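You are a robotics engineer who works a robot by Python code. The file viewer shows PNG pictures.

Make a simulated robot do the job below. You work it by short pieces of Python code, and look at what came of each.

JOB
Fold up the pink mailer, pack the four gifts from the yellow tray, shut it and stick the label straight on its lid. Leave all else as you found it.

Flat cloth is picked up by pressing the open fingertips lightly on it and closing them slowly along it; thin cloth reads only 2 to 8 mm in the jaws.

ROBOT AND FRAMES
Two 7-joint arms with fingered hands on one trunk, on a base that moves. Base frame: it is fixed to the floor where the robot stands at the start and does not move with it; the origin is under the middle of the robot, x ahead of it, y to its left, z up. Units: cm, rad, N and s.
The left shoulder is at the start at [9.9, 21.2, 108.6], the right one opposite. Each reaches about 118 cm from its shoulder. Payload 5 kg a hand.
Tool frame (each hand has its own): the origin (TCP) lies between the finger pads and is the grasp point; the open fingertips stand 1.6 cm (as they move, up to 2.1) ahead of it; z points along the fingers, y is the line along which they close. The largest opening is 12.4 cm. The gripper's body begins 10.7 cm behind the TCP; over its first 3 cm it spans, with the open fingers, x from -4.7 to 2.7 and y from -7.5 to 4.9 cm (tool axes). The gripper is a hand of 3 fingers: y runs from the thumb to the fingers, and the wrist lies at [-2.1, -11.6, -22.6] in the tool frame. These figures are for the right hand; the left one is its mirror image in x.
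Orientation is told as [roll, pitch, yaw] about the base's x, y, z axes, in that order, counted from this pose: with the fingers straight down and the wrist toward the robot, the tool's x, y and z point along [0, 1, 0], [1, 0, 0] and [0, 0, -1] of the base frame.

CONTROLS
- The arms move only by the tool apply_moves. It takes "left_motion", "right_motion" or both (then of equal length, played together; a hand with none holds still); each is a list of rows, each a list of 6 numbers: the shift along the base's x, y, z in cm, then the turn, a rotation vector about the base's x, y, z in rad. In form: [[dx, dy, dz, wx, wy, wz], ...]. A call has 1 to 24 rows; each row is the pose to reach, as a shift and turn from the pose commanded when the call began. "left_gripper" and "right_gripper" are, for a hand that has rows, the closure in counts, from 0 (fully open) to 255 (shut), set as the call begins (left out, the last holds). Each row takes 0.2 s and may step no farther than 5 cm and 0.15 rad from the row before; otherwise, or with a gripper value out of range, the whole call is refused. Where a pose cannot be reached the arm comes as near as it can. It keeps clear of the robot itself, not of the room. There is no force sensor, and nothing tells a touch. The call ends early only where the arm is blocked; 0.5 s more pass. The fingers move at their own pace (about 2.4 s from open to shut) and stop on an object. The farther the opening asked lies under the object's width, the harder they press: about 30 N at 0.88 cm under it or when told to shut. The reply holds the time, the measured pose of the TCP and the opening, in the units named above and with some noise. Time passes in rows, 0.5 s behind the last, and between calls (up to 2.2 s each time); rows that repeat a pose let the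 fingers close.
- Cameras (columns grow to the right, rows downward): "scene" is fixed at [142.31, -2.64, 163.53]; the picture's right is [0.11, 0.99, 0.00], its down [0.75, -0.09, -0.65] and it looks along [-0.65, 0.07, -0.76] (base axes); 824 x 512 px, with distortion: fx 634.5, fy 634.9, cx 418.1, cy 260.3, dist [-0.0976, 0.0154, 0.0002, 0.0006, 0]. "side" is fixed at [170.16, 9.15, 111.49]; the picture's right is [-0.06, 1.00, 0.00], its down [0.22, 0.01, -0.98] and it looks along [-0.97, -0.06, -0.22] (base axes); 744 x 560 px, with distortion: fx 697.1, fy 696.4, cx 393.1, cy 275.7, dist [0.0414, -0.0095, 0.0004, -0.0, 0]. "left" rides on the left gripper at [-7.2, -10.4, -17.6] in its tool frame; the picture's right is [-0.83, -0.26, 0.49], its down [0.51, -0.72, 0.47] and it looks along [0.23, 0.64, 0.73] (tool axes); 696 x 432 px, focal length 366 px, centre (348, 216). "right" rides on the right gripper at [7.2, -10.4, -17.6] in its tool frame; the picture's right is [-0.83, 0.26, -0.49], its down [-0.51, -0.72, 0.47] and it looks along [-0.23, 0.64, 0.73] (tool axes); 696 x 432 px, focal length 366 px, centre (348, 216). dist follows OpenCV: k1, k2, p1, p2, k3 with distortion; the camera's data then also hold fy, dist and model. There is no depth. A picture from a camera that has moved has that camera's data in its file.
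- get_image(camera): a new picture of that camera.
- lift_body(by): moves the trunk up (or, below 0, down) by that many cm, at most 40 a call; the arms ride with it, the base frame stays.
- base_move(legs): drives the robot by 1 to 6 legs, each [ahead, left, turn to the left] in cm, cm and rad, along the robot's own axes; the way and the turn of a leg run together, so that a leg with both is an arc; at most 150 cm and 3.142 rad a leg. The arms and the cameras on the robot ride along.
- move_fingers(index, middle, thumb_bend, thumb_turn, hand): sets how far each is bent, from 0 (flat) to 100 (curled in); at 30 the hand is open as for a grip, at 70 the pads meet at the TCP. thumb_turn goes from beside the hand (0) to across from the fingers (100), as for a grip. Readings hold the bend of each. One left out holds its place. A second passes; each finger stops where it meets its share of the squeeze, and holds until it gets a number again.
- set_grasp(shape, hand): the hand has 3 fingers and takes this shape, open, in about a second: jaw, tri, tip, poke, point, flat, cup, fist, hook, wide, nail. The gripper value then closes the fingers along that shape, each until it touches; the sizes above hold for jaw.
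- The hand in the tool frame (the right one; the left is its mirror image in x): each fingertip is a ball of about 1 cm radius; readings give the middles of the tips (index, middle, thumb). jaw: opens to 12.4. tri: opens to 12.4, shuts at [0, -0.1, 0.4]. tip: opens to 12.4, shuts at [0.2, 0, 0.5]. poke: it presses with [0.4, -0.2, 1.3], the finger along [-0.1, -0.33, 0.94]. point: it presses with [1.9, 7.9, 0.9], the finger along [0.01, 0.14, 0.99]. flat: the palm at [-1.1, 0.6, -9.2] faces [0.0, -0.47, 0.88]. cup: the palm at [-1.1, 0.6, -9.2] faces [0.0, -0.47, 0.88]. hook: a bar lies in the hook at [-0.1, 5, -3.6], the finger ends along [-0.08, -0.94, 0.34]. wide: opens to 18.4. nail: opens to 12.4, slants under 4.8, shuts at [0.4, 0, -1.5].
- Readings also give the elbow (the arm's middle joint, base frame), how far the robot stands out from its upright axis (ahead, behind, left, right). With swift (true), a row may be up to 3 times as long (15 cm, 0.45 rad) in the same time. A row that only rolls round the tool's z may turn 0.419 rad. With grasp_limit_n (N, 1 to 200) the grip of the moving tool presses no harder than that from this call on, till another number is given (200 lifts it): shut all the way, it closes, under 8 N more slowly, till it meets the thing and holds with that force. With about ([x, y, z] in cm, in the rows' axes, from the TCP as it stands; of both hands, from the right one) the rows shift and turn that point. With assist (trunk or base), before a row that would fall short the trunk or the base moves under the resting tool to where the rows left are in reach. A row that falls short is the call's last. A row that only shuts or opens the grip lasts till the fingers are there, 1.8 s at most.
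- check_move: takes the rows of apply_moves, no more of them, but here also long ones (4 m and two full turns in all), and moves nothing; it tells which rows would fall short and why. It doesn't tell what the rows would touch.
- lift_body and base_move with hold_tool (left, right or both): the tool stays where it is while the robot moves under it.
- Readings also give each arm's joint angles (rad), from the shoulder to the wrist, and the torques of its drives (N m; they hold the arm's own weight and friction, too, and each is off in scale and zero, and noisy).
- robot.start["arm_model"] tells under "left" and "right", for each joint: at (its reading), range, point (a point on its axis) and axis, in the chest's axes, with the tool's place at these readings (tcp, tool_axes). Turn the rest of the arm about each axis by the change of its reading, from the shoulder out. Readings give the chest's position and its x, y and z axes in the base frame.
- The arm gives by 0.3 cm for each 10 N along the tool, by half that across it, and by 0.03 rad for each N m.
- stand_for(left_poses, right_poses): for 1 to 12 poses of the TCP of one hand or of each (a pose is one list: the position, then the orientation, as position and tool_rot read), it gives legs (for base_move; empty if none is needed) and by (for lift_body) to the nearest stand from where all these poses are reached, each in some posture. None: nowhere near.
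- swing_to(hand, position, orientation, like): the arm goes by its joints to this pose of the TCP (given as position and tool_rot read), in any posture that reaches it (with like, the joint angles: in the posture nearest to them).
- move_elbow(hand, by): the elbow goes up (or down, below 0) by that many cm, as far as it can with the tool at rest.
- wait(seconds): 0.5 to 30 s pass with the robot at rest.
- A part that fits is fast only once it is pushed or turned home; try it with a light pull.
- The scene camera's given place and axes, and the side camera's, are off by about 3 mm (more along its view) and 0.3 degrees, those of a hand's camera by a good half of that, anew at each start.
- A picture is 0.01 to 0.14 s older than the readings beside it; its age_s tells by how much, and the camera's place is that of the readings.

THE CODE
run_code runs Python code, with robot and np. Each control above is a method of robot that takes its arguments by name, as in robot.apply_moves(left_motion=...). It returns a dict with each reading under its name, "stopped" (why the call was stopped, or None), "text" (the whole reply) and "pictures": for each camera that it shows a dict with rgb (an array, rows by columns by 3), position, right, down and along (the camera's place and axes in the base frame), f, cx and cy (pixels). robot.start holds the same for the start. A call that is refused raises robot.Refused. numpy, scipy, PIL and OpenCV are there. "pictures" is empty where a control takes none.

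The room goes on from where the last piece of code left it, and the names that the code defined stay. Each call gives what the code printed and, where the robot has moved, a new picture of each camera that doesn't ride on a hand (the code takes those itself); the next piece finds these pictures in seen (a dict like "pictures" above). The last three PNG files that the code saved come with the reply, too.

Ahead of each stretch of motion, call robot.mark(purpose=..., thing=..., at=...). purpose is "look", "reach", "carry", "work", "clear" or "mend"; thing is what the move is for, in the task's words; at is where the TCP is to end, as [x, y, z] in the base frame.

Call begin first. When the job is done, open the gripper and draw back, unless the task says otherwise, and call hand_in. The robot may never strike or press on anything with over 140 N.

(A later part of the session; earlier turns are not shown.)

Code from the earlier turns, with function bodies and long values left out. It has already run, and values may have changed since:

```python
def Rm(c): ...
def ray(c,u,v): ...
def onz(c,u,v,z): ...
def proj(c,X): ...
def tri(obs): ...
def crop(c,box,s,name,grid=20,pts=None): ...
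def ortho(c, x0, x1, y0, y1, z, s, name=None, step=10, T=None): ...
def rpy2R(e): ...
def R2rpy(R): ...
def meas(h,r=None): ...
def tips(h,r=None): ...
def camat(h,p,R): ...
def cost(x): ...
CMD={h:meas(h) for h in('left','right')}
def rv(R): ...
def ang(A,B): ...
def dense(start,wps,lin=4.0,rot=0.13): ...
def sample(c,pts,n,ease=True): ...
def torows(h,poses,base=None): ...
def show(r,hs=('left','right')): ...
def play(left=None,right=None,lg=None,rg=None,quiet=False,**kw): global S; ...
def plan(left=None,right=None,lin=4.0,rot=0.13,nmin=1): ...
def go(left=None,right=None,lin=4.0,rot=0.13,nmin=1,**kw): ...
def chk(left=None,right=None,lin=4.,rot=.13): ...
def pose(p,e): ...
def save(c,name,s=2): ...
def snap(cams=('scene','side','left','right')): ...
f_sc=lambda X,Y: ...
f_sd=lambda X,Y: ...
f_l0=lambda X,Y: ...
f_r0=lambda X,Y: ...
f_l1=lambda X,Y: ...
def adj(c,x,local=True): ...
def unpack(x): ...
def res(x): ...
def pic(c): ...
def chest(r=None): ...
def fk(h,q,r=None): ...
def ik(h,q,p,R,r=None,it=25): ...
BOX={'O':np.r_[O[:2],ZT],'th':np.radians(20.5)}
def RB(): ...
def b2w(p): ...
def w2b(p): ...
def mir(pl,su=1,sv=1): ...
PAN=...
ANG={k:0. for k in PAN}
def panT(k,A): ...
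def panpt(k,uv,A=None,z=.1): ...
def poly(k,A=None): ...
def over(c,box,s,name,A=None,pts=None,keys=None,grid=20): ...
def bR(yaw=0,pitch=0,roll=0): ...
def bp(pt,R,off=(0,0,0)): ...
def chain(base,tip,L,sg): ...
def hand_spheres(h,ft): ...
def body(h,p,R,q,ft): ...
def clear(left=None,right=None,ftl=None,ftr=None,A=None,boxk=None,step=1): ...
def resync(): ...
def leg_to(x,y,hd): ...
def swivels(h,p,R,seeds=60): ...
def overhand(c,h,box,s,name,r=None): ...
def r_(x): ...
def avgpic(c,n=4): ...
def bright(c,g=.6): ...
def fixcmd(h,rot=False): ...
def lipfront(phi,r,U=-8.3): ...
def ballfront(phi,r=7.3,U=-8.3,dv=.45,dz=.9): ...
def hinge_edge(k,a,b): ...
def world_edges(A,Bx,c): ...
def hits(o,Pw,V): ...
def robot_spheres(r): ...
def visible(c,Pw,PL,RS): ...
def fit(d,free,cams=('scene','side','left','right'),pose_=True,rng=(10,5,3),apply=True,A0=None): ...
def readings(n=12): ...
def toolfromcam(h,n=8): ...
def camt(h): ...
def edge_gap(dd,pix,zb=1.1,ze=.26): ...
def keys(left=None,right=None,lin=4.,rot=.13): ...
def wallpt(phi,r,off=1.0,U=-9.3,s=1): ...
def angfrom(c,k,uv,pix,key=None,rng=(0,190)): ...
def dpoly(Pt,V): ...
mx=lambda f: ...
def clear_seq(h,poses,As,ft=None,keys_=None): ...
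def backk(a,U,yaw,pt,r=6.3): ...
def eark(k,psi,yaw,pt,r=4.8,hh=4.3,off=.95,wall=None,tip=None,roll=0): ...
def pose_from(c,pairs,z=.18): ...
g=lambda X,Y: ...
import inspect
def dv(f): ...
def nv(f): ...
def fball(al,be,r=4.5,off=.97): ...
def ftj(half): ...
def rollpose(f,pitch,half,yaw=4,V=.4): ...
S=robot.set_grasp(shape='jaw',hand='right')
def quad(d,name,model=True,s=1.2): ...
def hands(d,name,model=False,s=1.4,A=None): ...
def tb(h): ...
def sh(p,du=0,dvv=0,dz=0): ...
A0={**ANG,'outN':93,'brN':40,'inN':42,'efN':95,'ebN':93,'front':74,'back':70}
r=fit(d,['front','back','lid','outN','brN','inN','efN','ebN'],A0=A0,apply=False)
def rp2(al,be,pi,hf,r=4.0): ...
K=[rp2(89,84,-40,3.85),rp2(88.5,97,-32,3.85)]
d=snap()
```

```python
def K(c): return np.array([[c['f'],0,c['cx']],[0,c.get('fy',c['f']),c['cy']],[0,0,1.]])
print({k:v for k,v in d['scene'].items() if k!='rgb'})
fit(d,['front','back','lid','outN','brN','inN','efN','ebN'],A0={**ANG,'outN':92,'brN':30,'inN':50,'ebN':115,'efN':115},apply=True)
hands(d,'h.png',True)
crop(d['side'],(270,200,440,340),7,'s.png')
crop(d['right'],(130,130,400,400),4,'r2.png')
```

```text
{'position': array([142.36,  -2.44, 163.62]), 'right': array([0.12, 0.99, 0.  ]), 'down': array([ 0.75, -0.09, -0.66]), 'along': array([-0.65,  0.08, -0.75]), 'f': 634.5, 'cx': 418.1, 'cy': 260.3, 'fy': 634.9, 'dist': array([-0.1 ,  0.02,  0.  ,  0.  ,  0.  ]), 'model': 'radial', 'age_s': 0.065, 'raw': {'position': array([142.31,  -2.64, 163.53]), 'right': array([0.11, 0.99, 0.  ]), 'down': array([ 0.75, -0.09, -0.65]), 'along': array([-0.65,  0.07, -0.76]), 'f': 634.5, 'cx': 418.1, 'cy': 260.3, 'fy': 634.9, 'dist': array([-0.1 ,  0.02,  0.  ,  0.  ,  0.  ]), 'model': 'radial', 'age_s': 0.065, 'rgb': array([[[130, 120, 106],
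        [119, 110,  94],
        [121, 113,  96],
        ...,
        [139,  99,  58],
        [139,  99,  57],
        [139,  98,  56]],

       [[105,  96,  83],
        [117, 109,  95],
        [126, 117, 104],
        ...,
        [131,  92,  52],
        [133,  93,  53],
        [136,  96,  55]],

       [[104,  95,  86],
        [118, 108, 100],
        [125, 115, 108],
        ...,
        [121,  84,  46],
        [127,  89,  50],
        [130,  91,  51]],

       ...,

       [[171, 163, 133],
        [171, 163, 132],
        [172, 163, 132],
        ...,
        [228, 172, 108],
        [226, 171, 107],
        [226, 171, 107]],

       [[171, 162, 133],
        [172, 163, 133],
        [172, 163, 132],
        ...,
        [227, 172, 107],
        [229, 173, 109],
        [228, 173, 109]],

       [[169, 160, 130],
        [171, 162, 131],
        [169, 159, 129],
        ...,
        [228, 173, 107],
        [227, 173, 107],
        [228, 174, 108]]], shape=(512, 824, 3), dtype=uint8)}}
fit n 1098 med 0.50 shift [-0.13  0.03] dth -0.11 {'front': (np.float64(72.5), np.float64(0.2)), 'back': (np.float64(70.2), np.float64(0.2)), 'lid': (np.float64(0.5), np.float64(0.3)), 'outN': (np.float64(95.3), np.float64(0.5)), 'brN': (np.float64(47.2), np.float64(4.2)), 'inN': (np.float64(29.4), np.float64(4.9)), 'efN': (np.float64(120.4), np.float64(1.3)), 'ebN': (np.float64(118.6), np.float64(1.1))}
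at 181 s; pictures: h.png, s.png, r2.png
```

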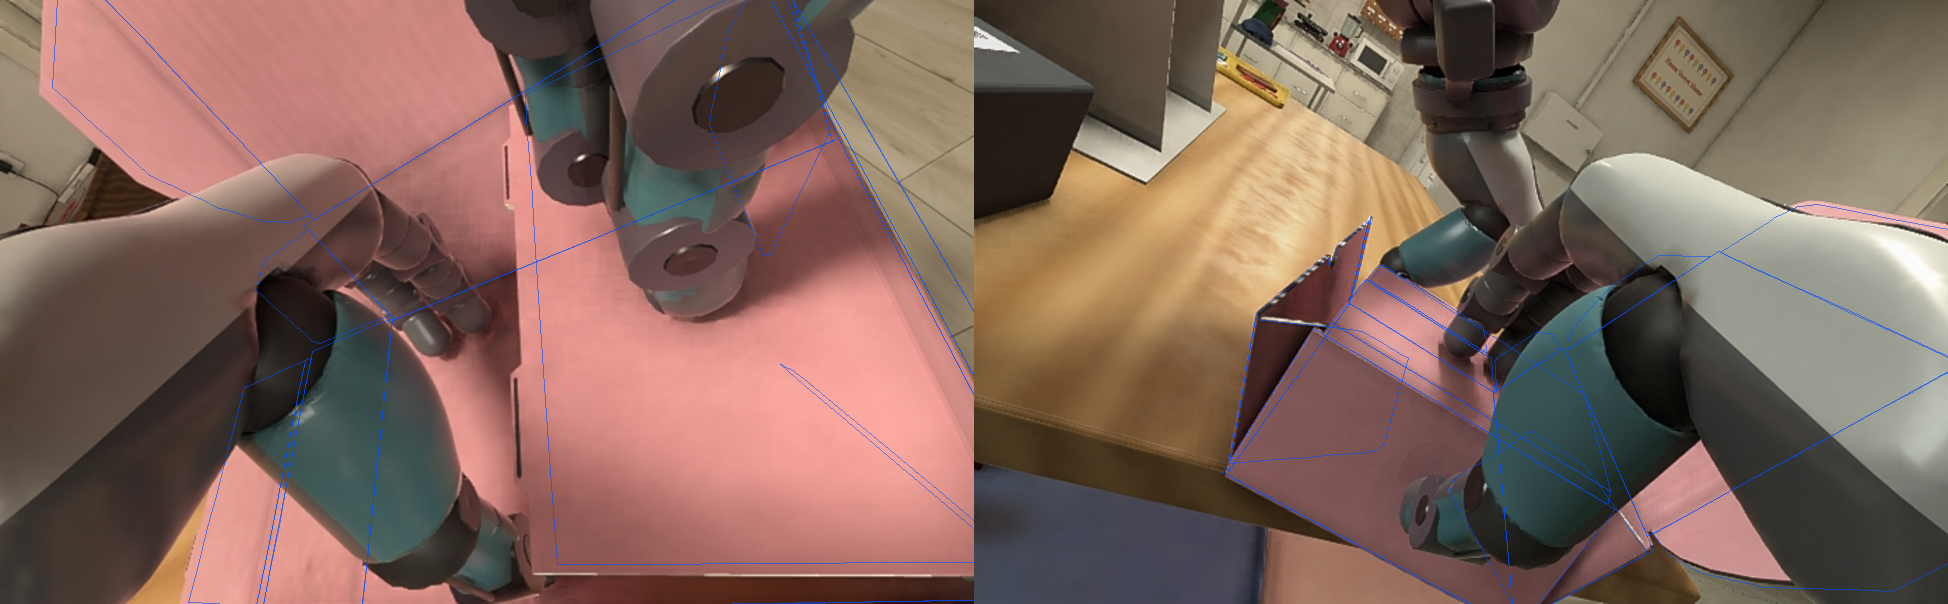

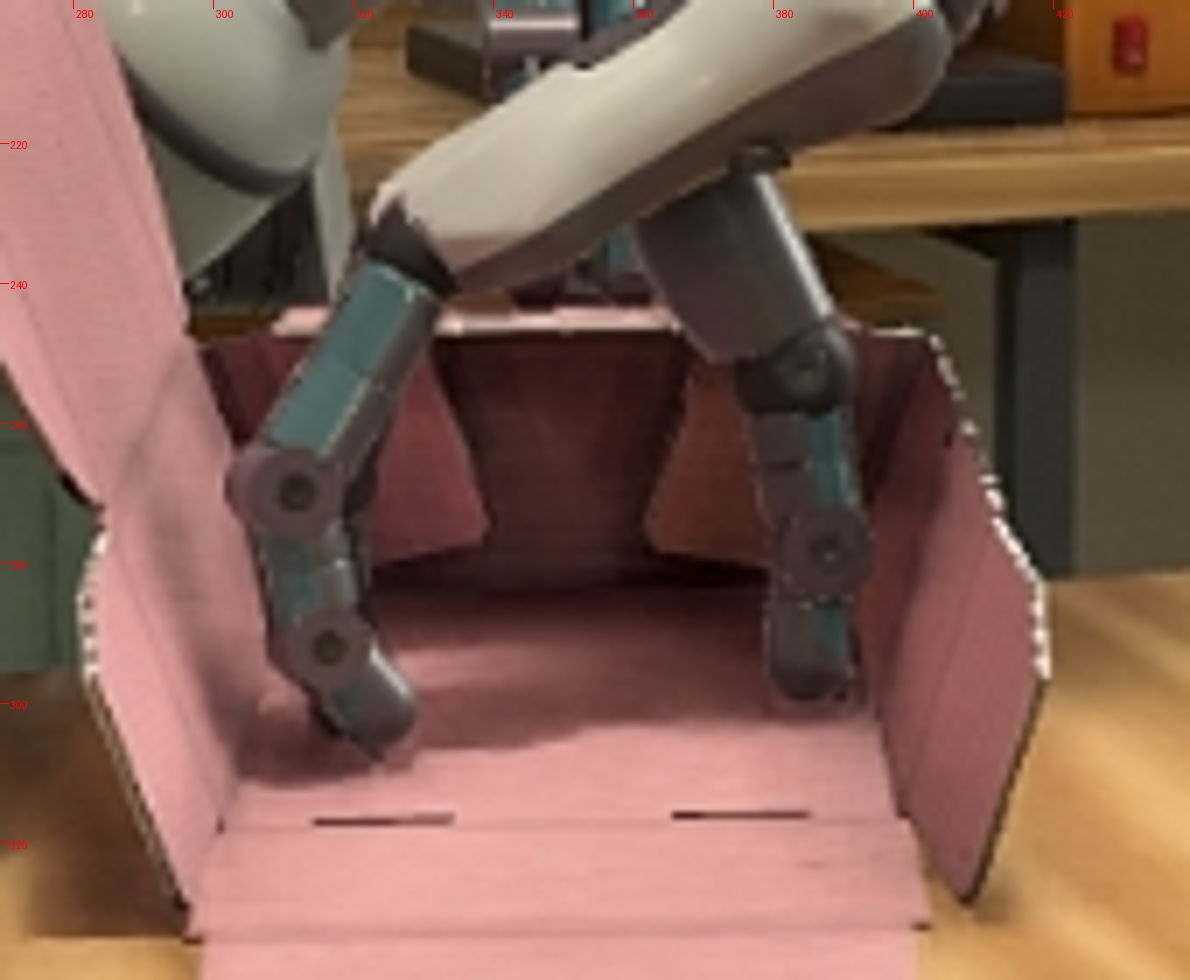

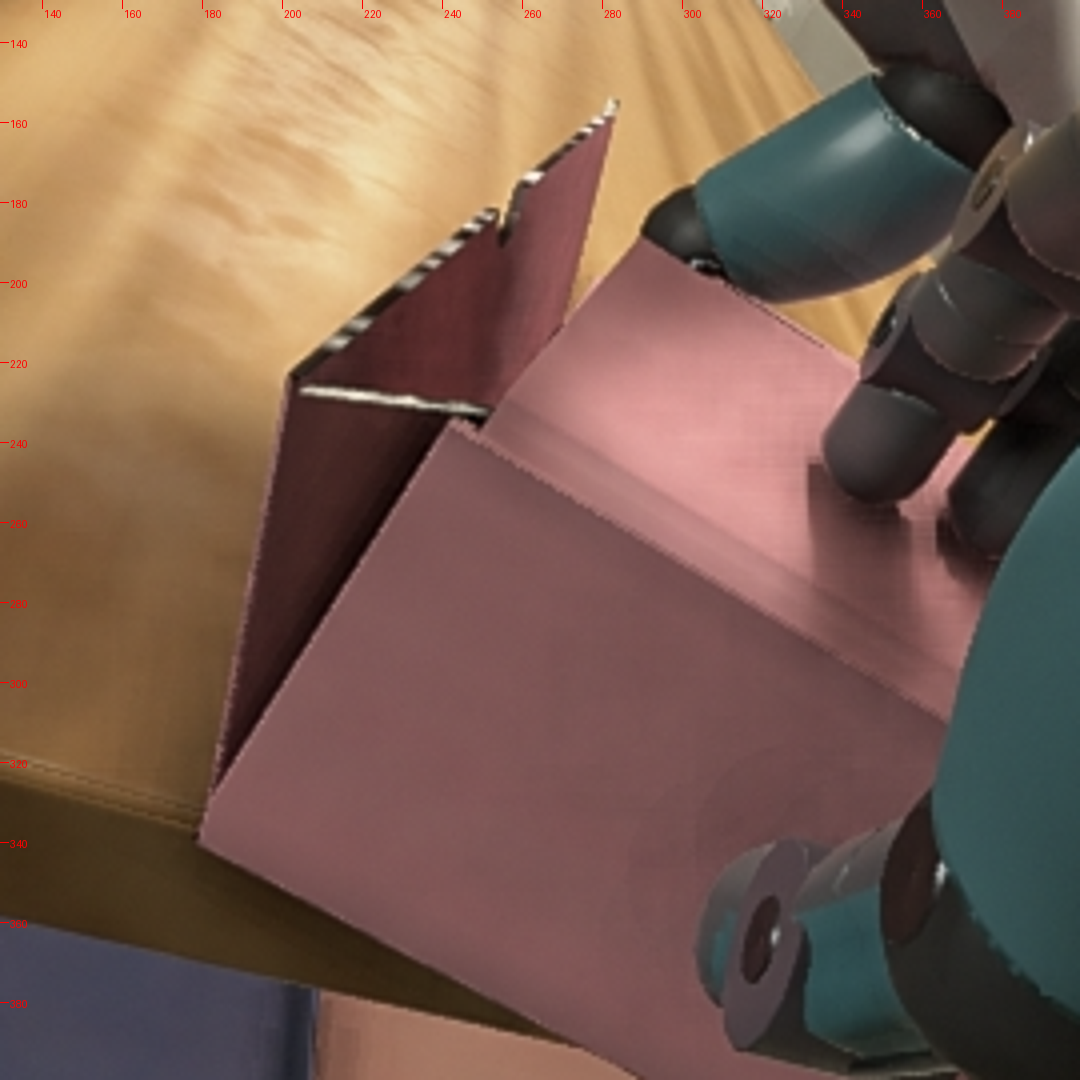

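```python
def rp3(th,pi,hf,V=.3,yaw=4):
    """pose from thumb ball position"""
    return bp((th[0],V,th[1]),bR(yaw,pi),(0,-hf-.05,.38))
def fing(p,hf): return [w2b(p[0]+p[1]@np.array(t)).round(2) for t in ftj(hf)]
Kk=[rp3((-13.3,5.3),-45,3.85),rp3((-12.85,5.8),-56,3.85),rp3((-12.7,6.0),-62,3.85)]
for k in Kk: print(fing(k,3.85))
print(fball(90,38,5.2))
robot.mark(purpose='mend',thing='near side wall of the pink mailer',at=list(map(float,Kk[-1][0])))
play(**keys(right=Kk,lin=2.0,rot=.13))
d=snap();print(tb('right'),tb('left'))
fit(d,['front','back','lid','outN','brN','inN','efN','ebN'],A0={**ANG,'outN':90,'brN':22,'inN':22,'ebN':95,'efN':95},apply=True)
hands(d,'h.png',True)
crop(d['side'],(270,180,440,340),6,'s.png')
```

```text
[array([-7.84,  1.53, 10.66]), array([-7.69, -0.91, 10.67]), array([-13.3,   0.3,   5.3])]
[array([-8.51,  1.46, 12.12]), array([-8.36, -0.99, 12.13]), array([-12.85,   0.3 ,   5.8 ])]
[array([-9.05,  1.41, 12.74]), array([-8.89, -1.04, 12.75]), array([-12.7,   0.3,   6. ])]
[-8.92 12.85]
right [45.39 -5.95 91.51] [ 0.01 -1.08  0.18] err [-0.1   0.11 -0.21] 0.007 w 5.54 [52.0, 51.0, 52.0, 100.0] elb [17.15, -54.46, 77.97]
[[ -9.16   1.42  12.5 ]
 [ -8.92  -0.92  12.48]
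 [-12.76   0.45   5.76]] [[ 4.35 -5.02  1.25]
 [ 6.65 -4.32  1.59]
 [ 1.82  5.6   1.51]]
fit n 1118 med 0.48 shift [0.15 0.03] dth -0.17 {'front': (np.float64(71.3), np.float64(0.2)), 'back': (np.float64(68.0), np.float64(0.2)), 'lid': (np.float64(0.7), np.float64(0.3)), 'outN': (np.float64(86.6), np.float64(0.3)), 'brN': (np.float64(58.7), np.float64(2.6)), 'inN': (np.float64(-13.7), np.float64(2.7)), 'efN': (np.float64(98.2), np.float64(6.5)), 'ebN': (np.float64(87.9), np.float64(1.0))}
at 183 s; pictures: scene, side, h.png, s.png
```

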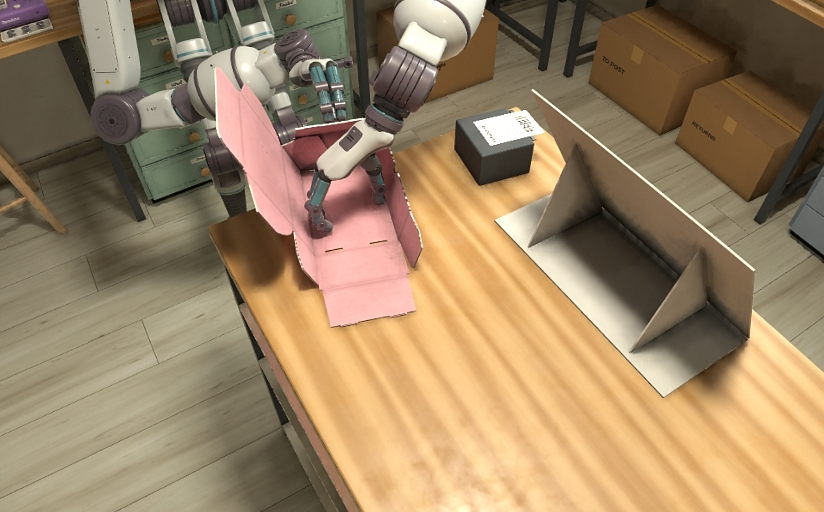

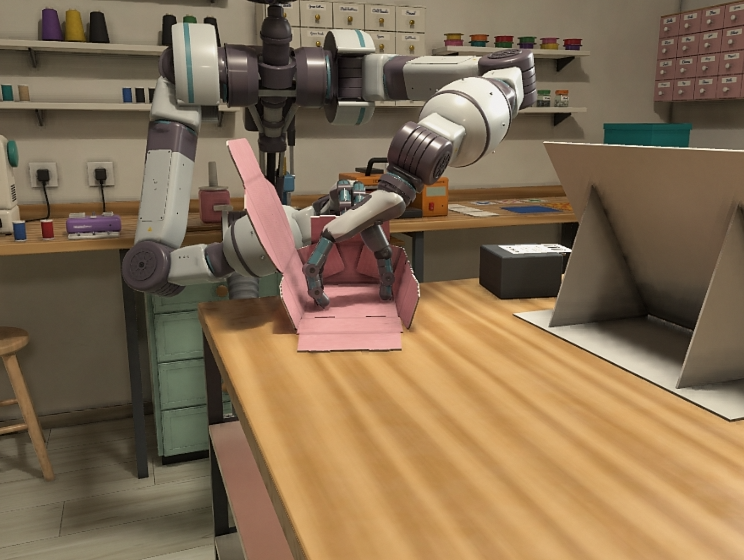

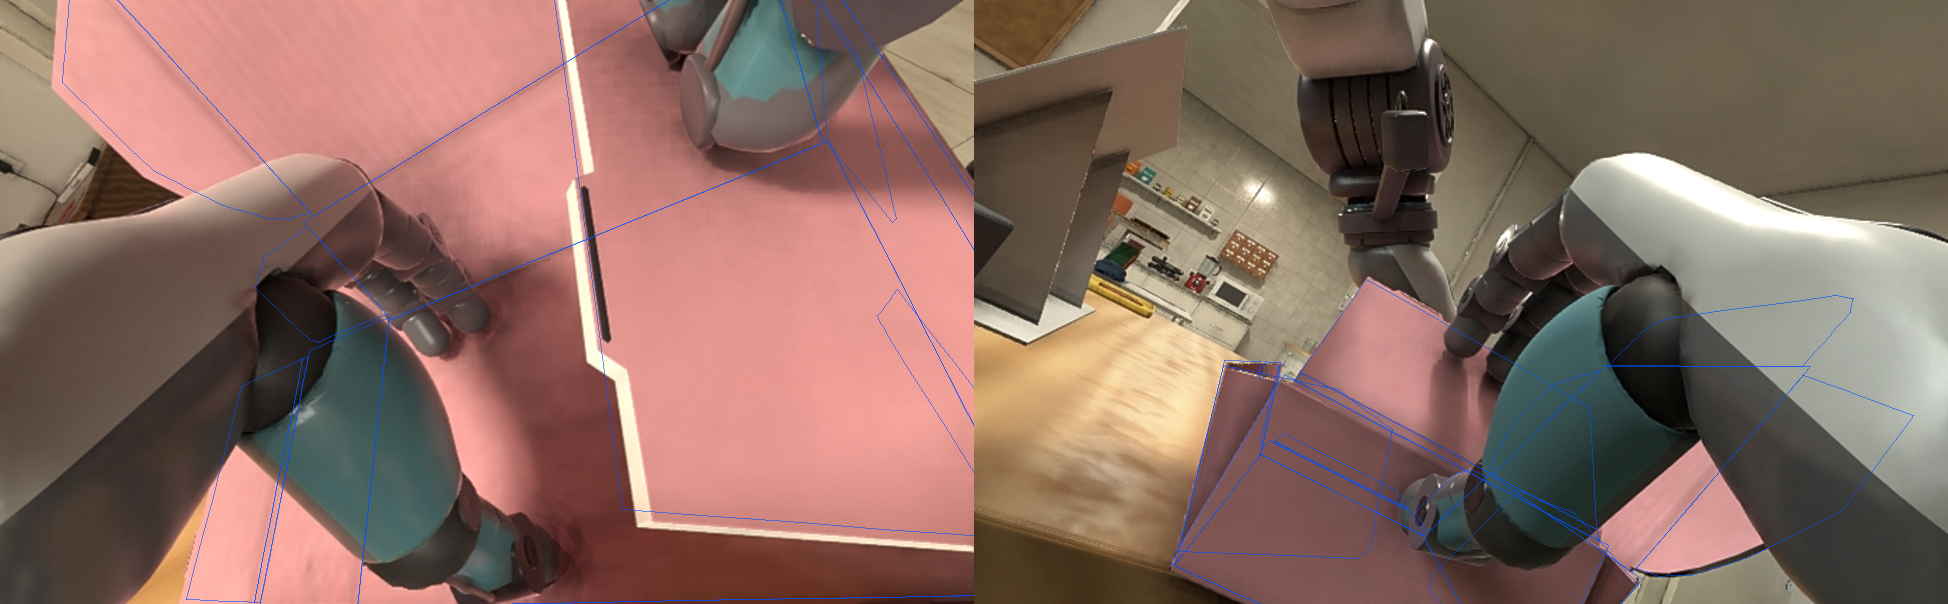

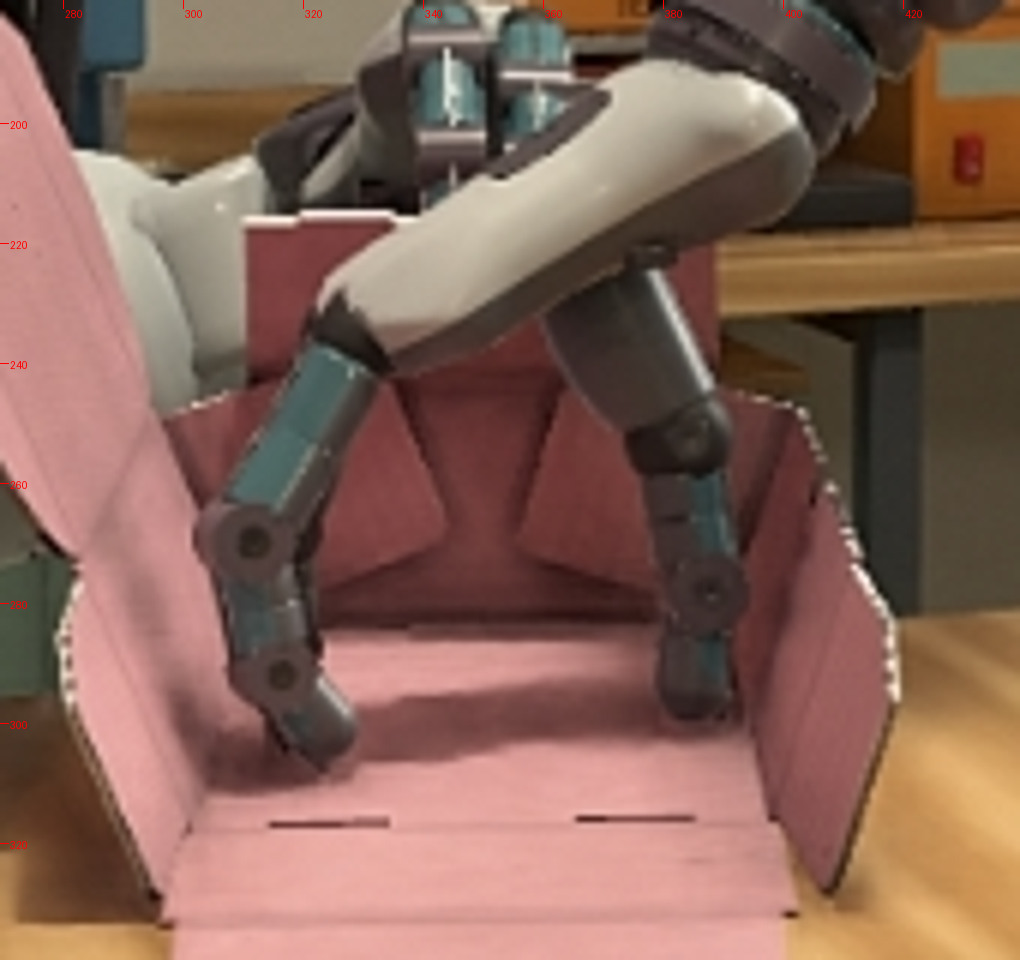

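```python
def TF(T,F,zh,offT,offF=None):
    """pose with thumb ball at T (box) and y toward F"""
    T=np.array(T,float);F=np.array(F,float);y=(F-T)/np.linalg.norm(F-T);z=np.array(zh,float);z-=y*(z@y);z/=np.linalg.norm(z);x=np.cross(y,z)
    R=RB()@np.c_[x,y,z]
    return (bp(F,R,offF) if offF is not None else bp(T,R,offT))
def pts_of(p,ft): return np.array([w2b(p[0]+p[1]@np.array(t)) for t in ft]).round(2)
ftLo=[[-.8,6.25,.42],[1.62,6.25,.42],[0,-6.4,.3]];ftLc=[[-.8,6.25,.42],[1.62,6.25,.42],[0,-4.1,.4]]
LY=TF((-1.2,8.85,5.3),(3.6,.7,1.06),(0,0,-1),None,(.41,6.25,.42))
print(pts_of(LY,ftLo),pts_of(LY,ftLc))
AU={'front':86,'back':86,'lid':0,'efN':90,'ebN':90}
def AA(al,be,**k): return {**AU,'outN':al,'brN':be/2,'inN':be/2,**k}
up=lambda p,dz,dvv=0,du=0: sh(p,du,dvv,dz)
WL=[up(CMD['left'],5,0),up(LY,7,1.8),up(LY,2,.6),up(LY,-.6)]
chk(left=WL)
clear_seq('left',[LY]*4,[AA(80,55),AA(90,45),AA(90,70),AA(90,100)],ftLc)
clear(**plan(left=WL),ftl=ftLo,boxk=list(PAN),A={**ANG,'outN':50,'brN':19,'inN':19})
```

```text
[[ 2.56  0.09  1.06]
 [ 4.64  1.31  1.06]
 [-2.59 10.4   6.34]] [[ 2.56  0.09  1.06]
 [ 4.64  1.31  1.06]
 [-1.54  8.62  5.31]]
8 rows: every row is in reach
left fingertips at the last pose, as now bent (base frame): [[58.5, -3.9, 82.9], [60.5, -2.6, 82.9], [53.3, 4.5, 87.6]]
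{'front': 86, 'back': 86, 'lid': 0, 'efN': 90, 'ebN': 90, 'outN': 80, 'brN': 27.5, 'inN': 27.5} [ 2.2  0.4 -2.1  1.4  2.  -1.  -0.5]  {'table': '0.1 middle29', 'base': '-0.0 index14', 'front': '-0.7 thumb41'}
{'front': 86, 'back': 86, 'lid': 0, 'efN': 90, 'ebN': 90, 'outN': 90, 'brN': 22.5, 'inN': 22.5} [ 2.2  0.4 -2.1  1.4  2.  -1.  -0.5]  {'table': '0.1 middle29', 'base': '-0.0 index14', 'front': '-0.7 thumb41'}
{'front': 86, 'back': 86, 'lid': 0, 'efN': 90, 'ebN': 90, 'outN': 90, 'brN': 35.0, 'inN': 35.0} [ 2.2  0.4 -2.1  1.4  2.  -1.  -0.5]  {'table': '0.1 middle29', 'base': '-0.0 index14', 'front': '-0.7 thumb41'}
{'front': 86, 'back': 86, 'lid': 0, 'efN': 90, 'ebN': 90, 'outN': 90, 'brN': 50.0, 'inN': 50.0} [ 2.2  0.4 -2.1  1.4  2.  -1.  -0.5]  {'table': '0.1 middle29', 'base': '-0.0 index14', 'front': '-0.7 thumb41'}
left q [ 2.23  0.42 -2.11  1.37  1.94 -0.95 -0.48] elbow [ 20.17  19.04 127.88]
{'l:table': (-0.5, 'middle', 7), 'l:base': (-0.6, 'index', 7), 'l:front': (-0.9, 'thumb', 7), 'l:back': (2.1, 'index', 0), 'l:lid': (3.0, 'middle', 0), 'l:ebF': (4.5, 'middle', 0), 'l:outF': (5.2, 'middle', 7), 'l:dustF': (4.4, 'middle', 0), 'l:efN': (7.8, 'thumb', 7), 'L-R': (6.7, 'cam', 'index', 0)}
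at 183 s; pictures: scene, side
```

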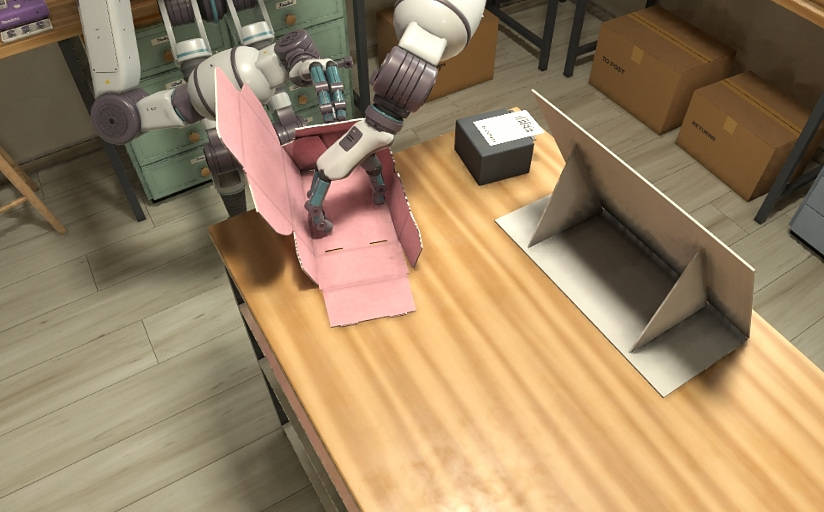

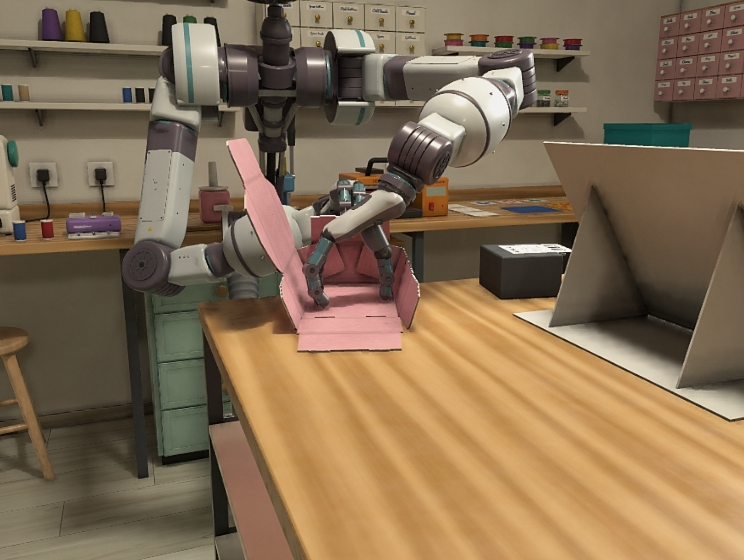

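```python
ftLo=[[-.85,7.05,.4],[1.6,7.1,.42],[0,-7.15,.25]];ftLc=[[-.85,7.05,.4],[1.6,7.1,.42],[0,-3.7,.4]]
LY=TF((-1.6,9.6,4.5),(3.9,1.2,1.06),(0,0,-1),None,(.38,7.07,.41))
print(pts_of(LY,ftLo),pts_of(LY,ftLc))
WL=[up(CMD['left'],6.5,.3),up(LY,6.5,.8),up(LY,2,.3),up(LY,-.6)]
clear_seq('left',[LY]*3,[AA(90,45),AA(90,70),AA(90,100)],ftLc)
for ft in (ftLo,None): clear(**plan(left=WL),ftl=ft,boxk=['front','back','lid','efN','inN','dustN'],A={**ANG,'outN':50,'brN':19,'inN':19})
# right hand path
def Fb(al,be,r,V): f=fball(al,be,r);return (f[0],V,f[1])
hf=3.85
offF=(.85,hf-.05,.5)
RS_=[(48,38,4.3,-3.6,(-17.5,-9.5,5),(1,.15,-.15)),(68,55,4.1,-3.6,(-12.8,-10.8,6),(1,.15,-.2)),(78,66,4.0,-3.2,(-10.2,-10.3,6),(1,.15,-.25)),(84,74,3.9,-2.6,(-9.8,-9,6),(1,.15,-.3)),(89,84,3.8,-2.2,(-9.8,-8.95,6),(1,.15,-.4)),(90,103,3.7,-2,(-9.8,-8.95,6),(1,.15,-.5))]
PR=[];AR=[]
for al,be,r_,V,T,zh in RS_:
    p=TF(T,Fb(al,be,r_,V),zh,None,offF);PR.append(p);AR.append(AA(al,be,**({'back':68} if al<80 else {})));print(al,be,pts_of(p,ftj(hf)).tolist())
clear_seq('right',PR,AR,ftj(hf));chk(right=PR)
```

```text
[[ 2.86  0.54  1.08]
 [ 4.93  1.85  1.04]
 [-3.76 12.2   5.82]] [[ 2.86  0.54  1.08]
 [ 4.93  1.85  1.04]
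 [-2.    9.51  4.56]]
{'front': 86, 'back': 86, 'lid': 0, 'efN': 90, 'ebN': 90, 'outN': 90, 'brN': 22.5, 'inN': 22.5} [ 2.2  0.5 -2.1  1.4  2.  -0.9 -0.5]  {'table': '0.0 middle29', 'base': '-0.1 middle29', 'front': '0.3 thumb39'}
{'front': 86, 'back': 86, 'lid': 0, 'efN': 90, 'ebN': 90, 'outN': 90, 'brN': 35.0, 'inN': 35.0} [ 2.2  0.5 -2.1  1.4  2.  -0.9 -0.5]  {'table': '0.0 middle29', 'base': '-0.1 middle29', 'front': '0.3 thumb39'}
{'front': 86, 'back': 86, 'lid': 0, 'efN': 90, 'ebN': 90, 'outN': 90, 'brN': 50.0, 'inN': 50.0} [ 2.2  0.5 -2.1  1.4  2.  -0.9 -0.5]  {'table': '0.0 middle29', 'base': '-0.1 middle29', 'front': '0.3 thumb39'}
left q [ 2.22  0.5  -2.09  1.42  1.94 -0.87 -0.47] elbow [ 17.83  21.67 127.32]
{'l:table': (-0.6, 'middle', 6), 'l:front': (0.3, 'thumb', 0), 'l:back': (1.7, 'index', 0), 'l:lid': (2.8, 'middle', 0), 'l:efN': (7.0, 'thumb', 6), 'L-R': (7.1, 'cam', 'index', 6)}
left q [ 2.22  0.5  -2.09  1.42  1.94 -0.87 -0.47] elbow [ 17.83  21.67 127.32]
{'l:table': (-0.1, 'index', 6), 'l:front': (-0.1, 'thumb', 6), 'l:back': (3.2, 'index', 0), 'l:lid': (3.7, 'middle', 0), 'l:efN': (7.5, 'thumb', 6), 'L-R': (7.1, 'cam', 'index', 6)}
48 38 [[-18.07, -3.6, 10.44], [-17.58, -5.2, 12.23], [-17.47, -9.83, 5.87]]
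68 55 [[-12.88, -3.6, 11.61], [-12.31, -5.06, 13.49], [-12.72, -10.2, 7.55]]
78 66 [[-10.23, -3.2, 11.12], [-9.56, -4.58, 13.04], [-10.08, -9.94, 7.31]]
84 74 [[-8.77, -2.6, 10.42], [-8.02, -4.01, 12.28], [-9.63, -9.38, 6.77]]
89 84 [[-7.63, -2.2, 9.47], [-6.71, -3.46, 11.35], [-9.53, -9.22, 6.79]]
90 103 [[-7.26, -2.0, 8.08], [-6.15, -2.99, 10.03], [-9.52, -9.29, 6.74]]
{'front': 86, 'back': 68, 'lid': 0, 'efN': 90, 'ebN': 90, 'outN': 48, 'brN': 19.0, 'inN': 19.0} [ 0.9  0.7 -1.3  2.2 -1.4 -0.9  0.9]  {'outN': '1.5 thumb44', 'inN': '-0.6 middle29'}
{'front': 86, 'back': 68, 'lid': 0, 'efN': 90, 'ebN': 90, 'outN': 68, 'brN': 27.5, 'inN': 27.5} [ 1.   0.8 -1.2  2.2 -1.1 -0.9  0.8]  {'back': '0.5 thumb44', 'lid': '1.2 thumb44', 'ebN': '0.6 thumb44', 'inN': '-0.0 index14', 'dustN': '-0.6 thumb44'}
{'front': 86, 'back': 68, 'lid': 0, 'efN': 90, 'ebN': 90, 'outN': 78, 'brN': 33.0, 'inN': 33.0} [ 1.   0.8 -1.2  2.2 -1.  -0.8  0.7]  {'back': '-0.7 thumb43', 'lid': '-0.8 thumb43', 'ebN': '-0.3 thumb42', 'inN': '-0.0 index14', 'dustN': '-0.9 thumb43'}
{'front': 86, 'back': 86, 'lid': 0, 'efN': 90, 'ebN': 90, 'outN': 84, 'brN': 37.0, 'inN': 37.0} [ 1.1  0.7 -1.2  2.2 -0.8 -1.   0.6]  {'back': '0.5 thumb44', 'lid': '0.6 thumb44', 'ebN': '0.9 thumb42', 'outN': '1.4 thumb41', 'inN': '-0.0 index14', 'dustN': '0.9 thumb43'}
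{'front': 86, 'back': 86, 'lid': 0, 'efN': 90, 'ebN': 90, 'outN': 89, 'brN': 42.0, 'inN': 42.0} [ 1.2  0.7 -1.2  2.2 -0.5 -1.1  0.4]  {'back': '0.3 thumb44', 'lid': '0.5 thumb44', 'ebN': '0.6 thumb42', 'outN': '1.0 thumb41', 'brN': '1.4 thumb41', 'inN': '-0.0 index14', 'dustN': '0.6 thumb42'}
{'front': 86, 'back': 86, 'lid': 0, 'efN': 90, 'ebN': 90, 'outN': 90, 'brN': 51.5, 'inN': 51.5} [ 1.2  0.6 -1.2  2.2 -0.3 -1.3  0.3]  {'back': '0.4 thumb44', 'lid': '0.5 thumb43', 'ebN': '0.6 thumb42', 'outN': '0.9 thumb41', 'brN': '1.3 index7', 'inN': '-0.0 index14', 'dustN': '0.3 thumb37'}
14 rows: every row is in reach
right fingertips at the last pose, as now bent (base frame): [[49.7, -7.8, 90.2], [50.9, -8.5, 92.1], [48.3, -15.3, 88.8]]
at 183 s; pictures: scene, side
```

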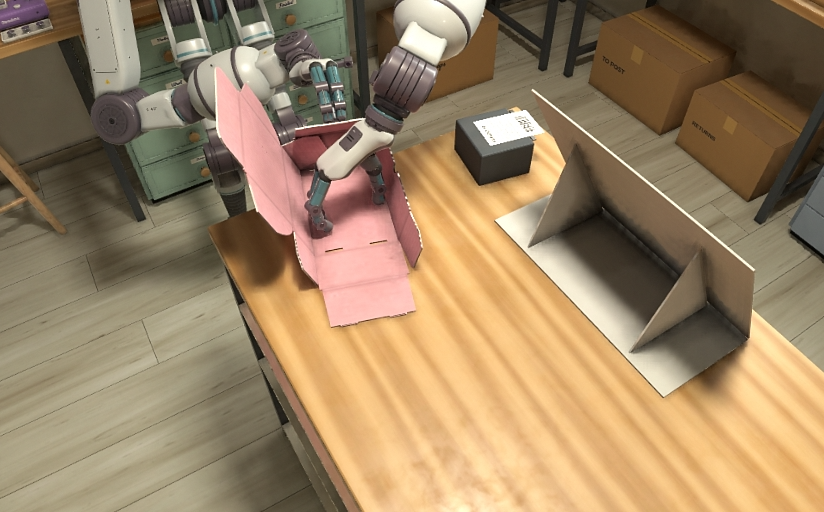

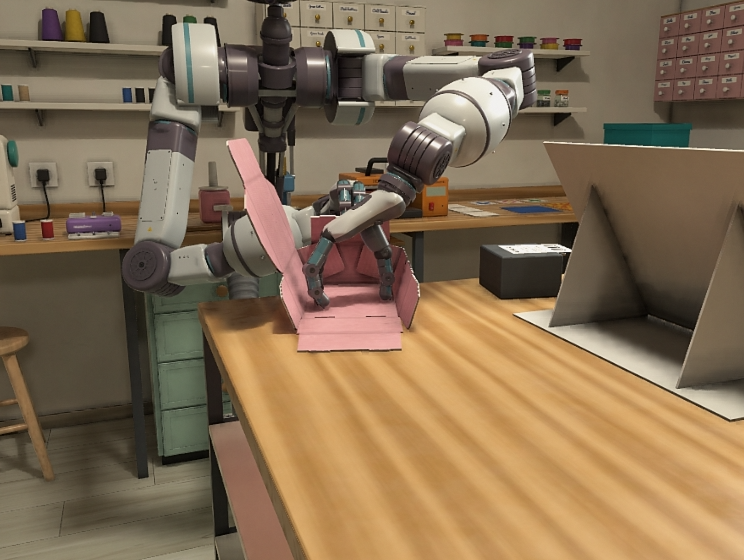

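```python
def two(T,F,zh,a,b,anchor='F'):
    """tool point a at F, tool point b toward T (box frame); tool z as near zh as it can"""
    T,F,a,b,zh=[np.array(v,float) for v in (T,F,a,b,zh)]
    def fr(u,z):
        u=u/np.linalg.norm(u);z=z-u*(z@u);z/=np.linalg.norm(z);return np.c_[np.cross(u,z),u,z]
    R=RB()@fr(F-T,zh)@fr(a-b,np.array([0,0,1.])).T
    return bp(F,R,a) if anchor=='F' else bp(T,R,b)
def rY(T,F,zh,hf,anchor='F'): f=ftj(hf);return two(T,F,zh,f[0],f[2],anchor)
R1=rY((-16,-4.5,4),(-13.6,-1,12.4),(1,.1,-.3),4.6)
R2=rY((-18,-10.8,4),(-19.2,-3.3,9.9),(1,.15,-.05),5.0)
print(pts_of(R1,ftj(4.6)),pts_of(R2,ftj(5)))
robot.mark(purpose='mend',thing='near side wall of the pink mailer',at=list(map(float,R2[0])))
go(right=[R1,R2],rg=90,rot=.14)
d=snap();print(tb('right'),S['right_fingertips'])
fit(d,['front','back','lid','outN','brN','inN','efN','ebN'],A0={**ANG,'outN':50,'brN':19,'inN':19,'ebN':80,'efN':84},apply=True)
hands(d,'h.png',True)
```

```text
[[-13.6   -1.    12.4 ]
 [-13.21  -3.34  13.01]
 [-15.96  -4.44   4.15]] [[-19.2   -3.3    9.9 ]
 [-18.88  -4.93  11.7 ]
 [-17.95 -11.13   3.74]]
right [ 38.61 -14.49  89.37] [-1.54 -0.75  1.86] err [-0.21  0.24  0.09] 0.007 w 8.17 [44.0, 44.0, 44.0, 99.0] elb [22.19, -74.67, 87.54]
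[[-19.4   -3.04  10.05]
 [-19.07  -4.58  11.8 ]
 [-18.06 -10.87   3.8 ]] [[0.82, 4.99, 0.5], [-1.53, 5.02, 0.49], [0.0, -5.09, 0.43]]
fit n 1161 med 0.50 shift [ 0.24 -0.03] dth 0.19 {'front': (np.float64(71.1), np.float64(0.3)), 'back': (np.float64(69.5), np.float64(0.2)), 'lid': (np.float64(-1.2), np.float64(0.3)), 'outN': (np.float64(48.3), np.float64(0.4)), 'brN': (np.float64(39.2), np.float64(12.0)), 'inN': (np.float64(-5.6), np.float64(13.3)), 'efN': (np.float64(82.9), np.float64(0.3)), 'ebN': (np.float64(77.3), np.float64(0.1))}
at 185 s; pictures: scene, side, h.png
```

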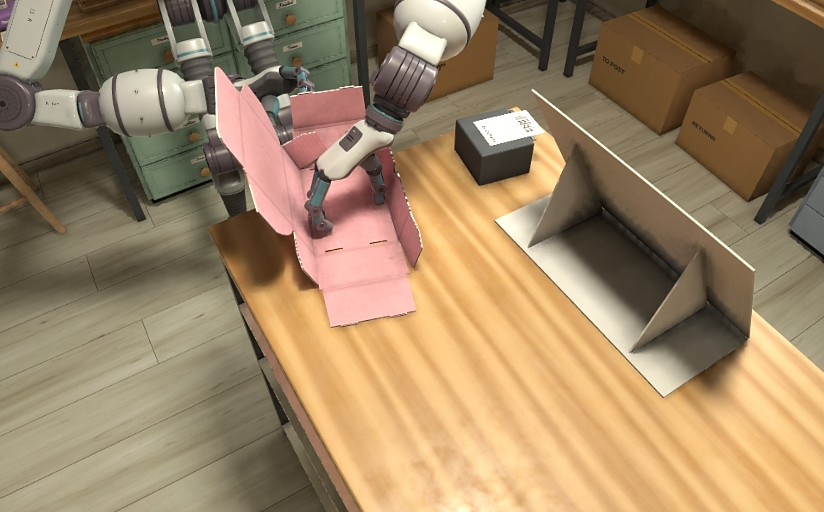

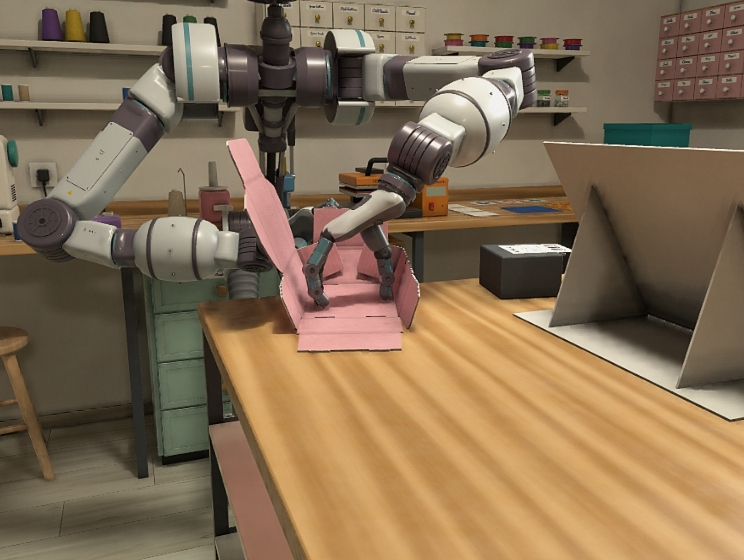

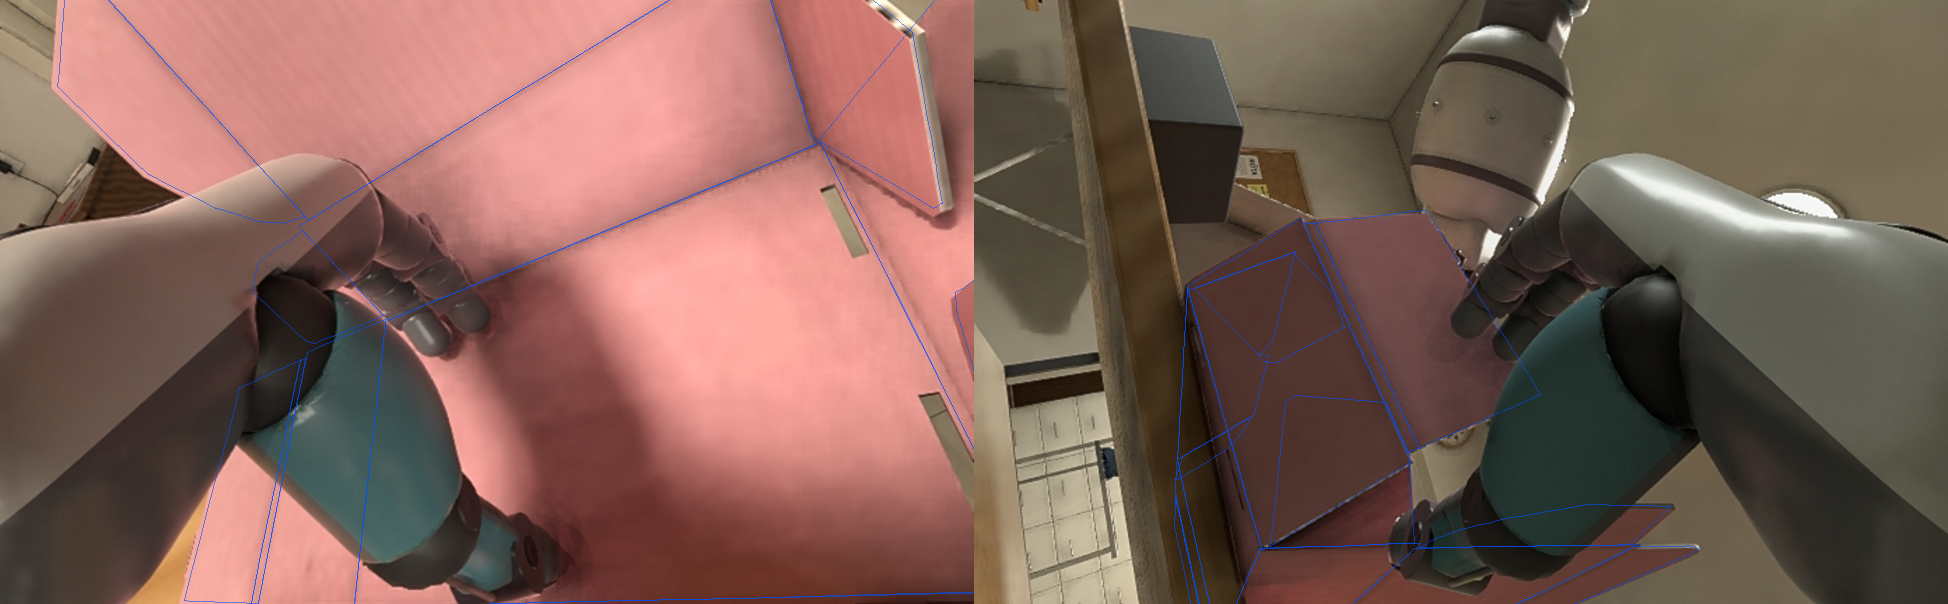

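```python
LY=TF((-1.6,9.6,4.5),(3.9,1.2,1.06),(0,0,-1),None,(.38,7.07,.41))
a0=CMD['left'];mid=(LY[0]*.3+a0[0]*.7+[0,0,7.3],sample(*dense(a0,[LY]),3)[0][1])
rowsL=keys(left=[up(a0,4),mid,up(LY,6,.8),up(LY,2.2,.3),up(LY,.3),up(LY,-.65)],lin=4.1,rot=.14)
clear(**rowsL,ftl=ftLo,boxk=['front','back','lid','efN','inN','dustN'])
robot.mark(purpose='reach',thing='front wall and base of the pink mailer',at=list(map(float,LY[0])))
play(**rowsL,lg=0)
print(tb('left'),S['left_bend'])
d=snap();fit(d,['front','back','lid'])
hands(d,'h.png',True)
```

```text
left q [ 2.22  0.49 -2.09  1.41  1.95 -0.87 -0.47] elbow [ 17.98  21.55 127.29]
{'l:table': (-0.6, 'middle', 8), 'l:front': (0.5, 'thumb', 0), 'l:back': (1.5, 'index', 0), 'l:lid': (2.4, 'middle', 0), 'l:efN': (7.0, 'thumb', 7), 'L-R': (16.8, 'cam', 'middle', 8)}
left [56.38  1.13 85.81] [ 0.01  0.3  -0.87] err [ 0.07 -0.17  0.62] 0.034 w 12.0 [31.0, 32.0, 30.0, 97.0] elb [17.36, 22.34, 127.4]
[[ 3.14  0.27  1.29]
 [ 4.94  1.86  1.33]
 [-3.8  12.03  5.57]] [31.0, 32.0, 30.0, 97.0]
fit n 1460 med 0.55 shift [0.   0.02] dth 0.05 {'front': (np.float64(71.0), np.float64(0.2)), 'back': (np.float64(69.7), np.float64(0.2)), 'lid': (np.float64(-1.7), np.float64(0.3))}
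at 187 s; pictures: scene, side, h.png
```

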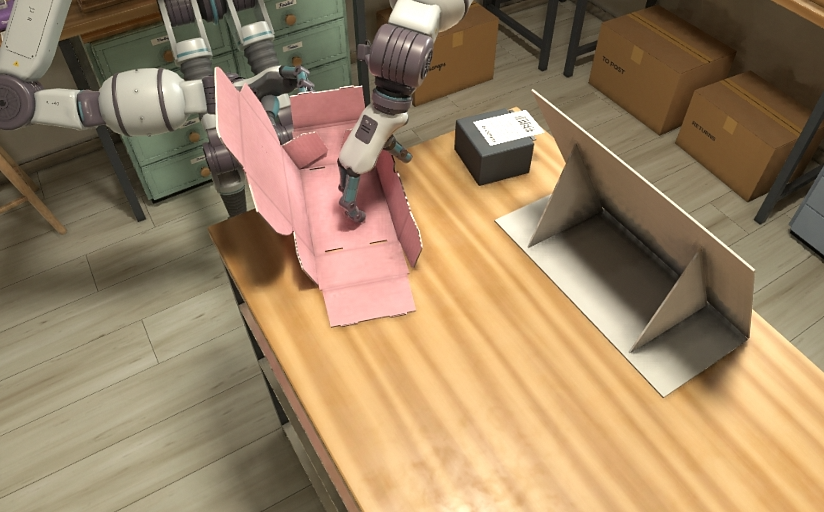

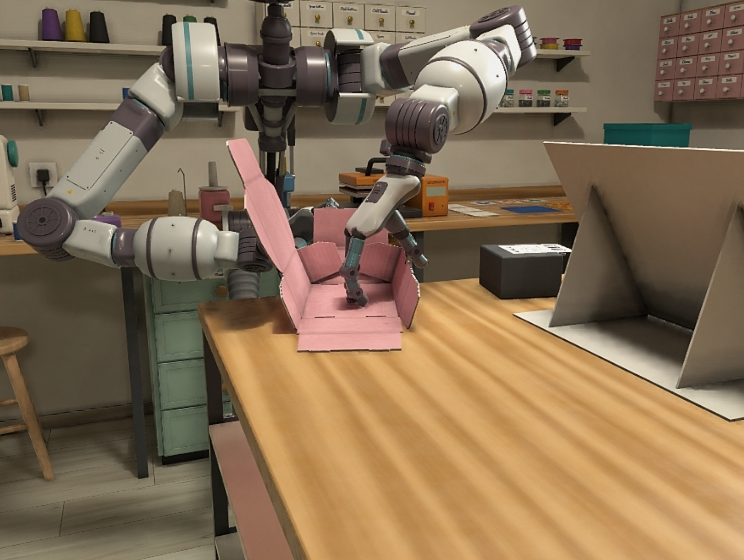

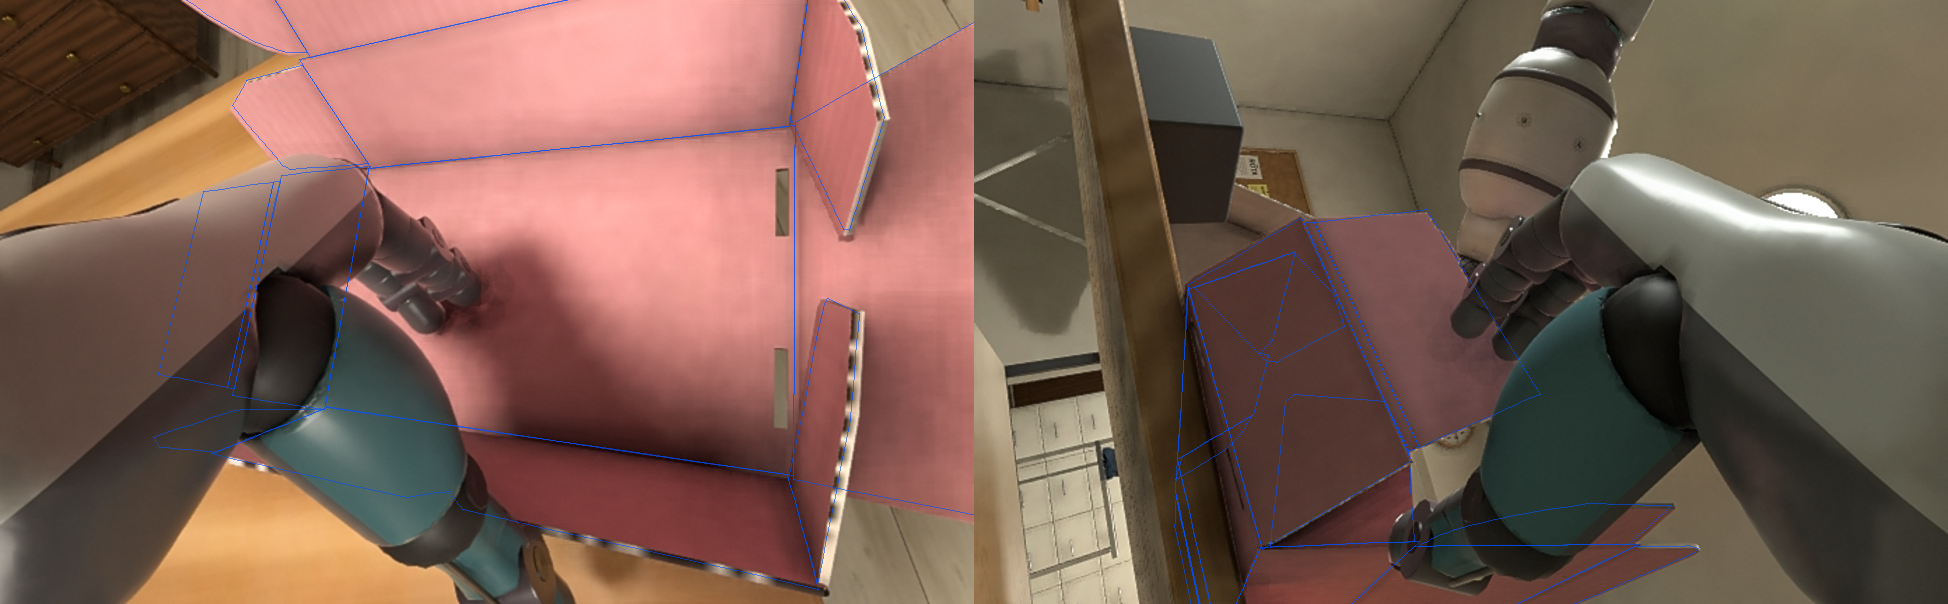

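```python
robot.mark(purpose='work',thing='front wall of the pink mailer',at=list(map(float,LY[0])))
S=robot.move_fingers(thumb_bend=54,hand='left')
print(tb('left'),S['left_bend'])
d=snap();fit(d,['front','back','lid','efN'],A0={**ANG,'front':83})
hands(d,'h.png',True)
```

```text
[[ 3.07  0.18  1.3 ]
 [ 4.87  1.77  1.35]
 [-2.7   9.25  4.39]] [31.0, 32.0, 43.0, 97.0]
fit n 1419 med 0.51 shift [-0.03  0.02] dth -0.06 {'front': (np.float64(84.7), np.float64(0.1)), 'back': (np.float64(69.3), np.float64(0.2)), 'lid': (np.float64(-1.1), np.float64(0.3)), 'efN': (np.float64(83.4), np.float64(0.2))}
at 189 s; pictures: scene, side, h.png
```

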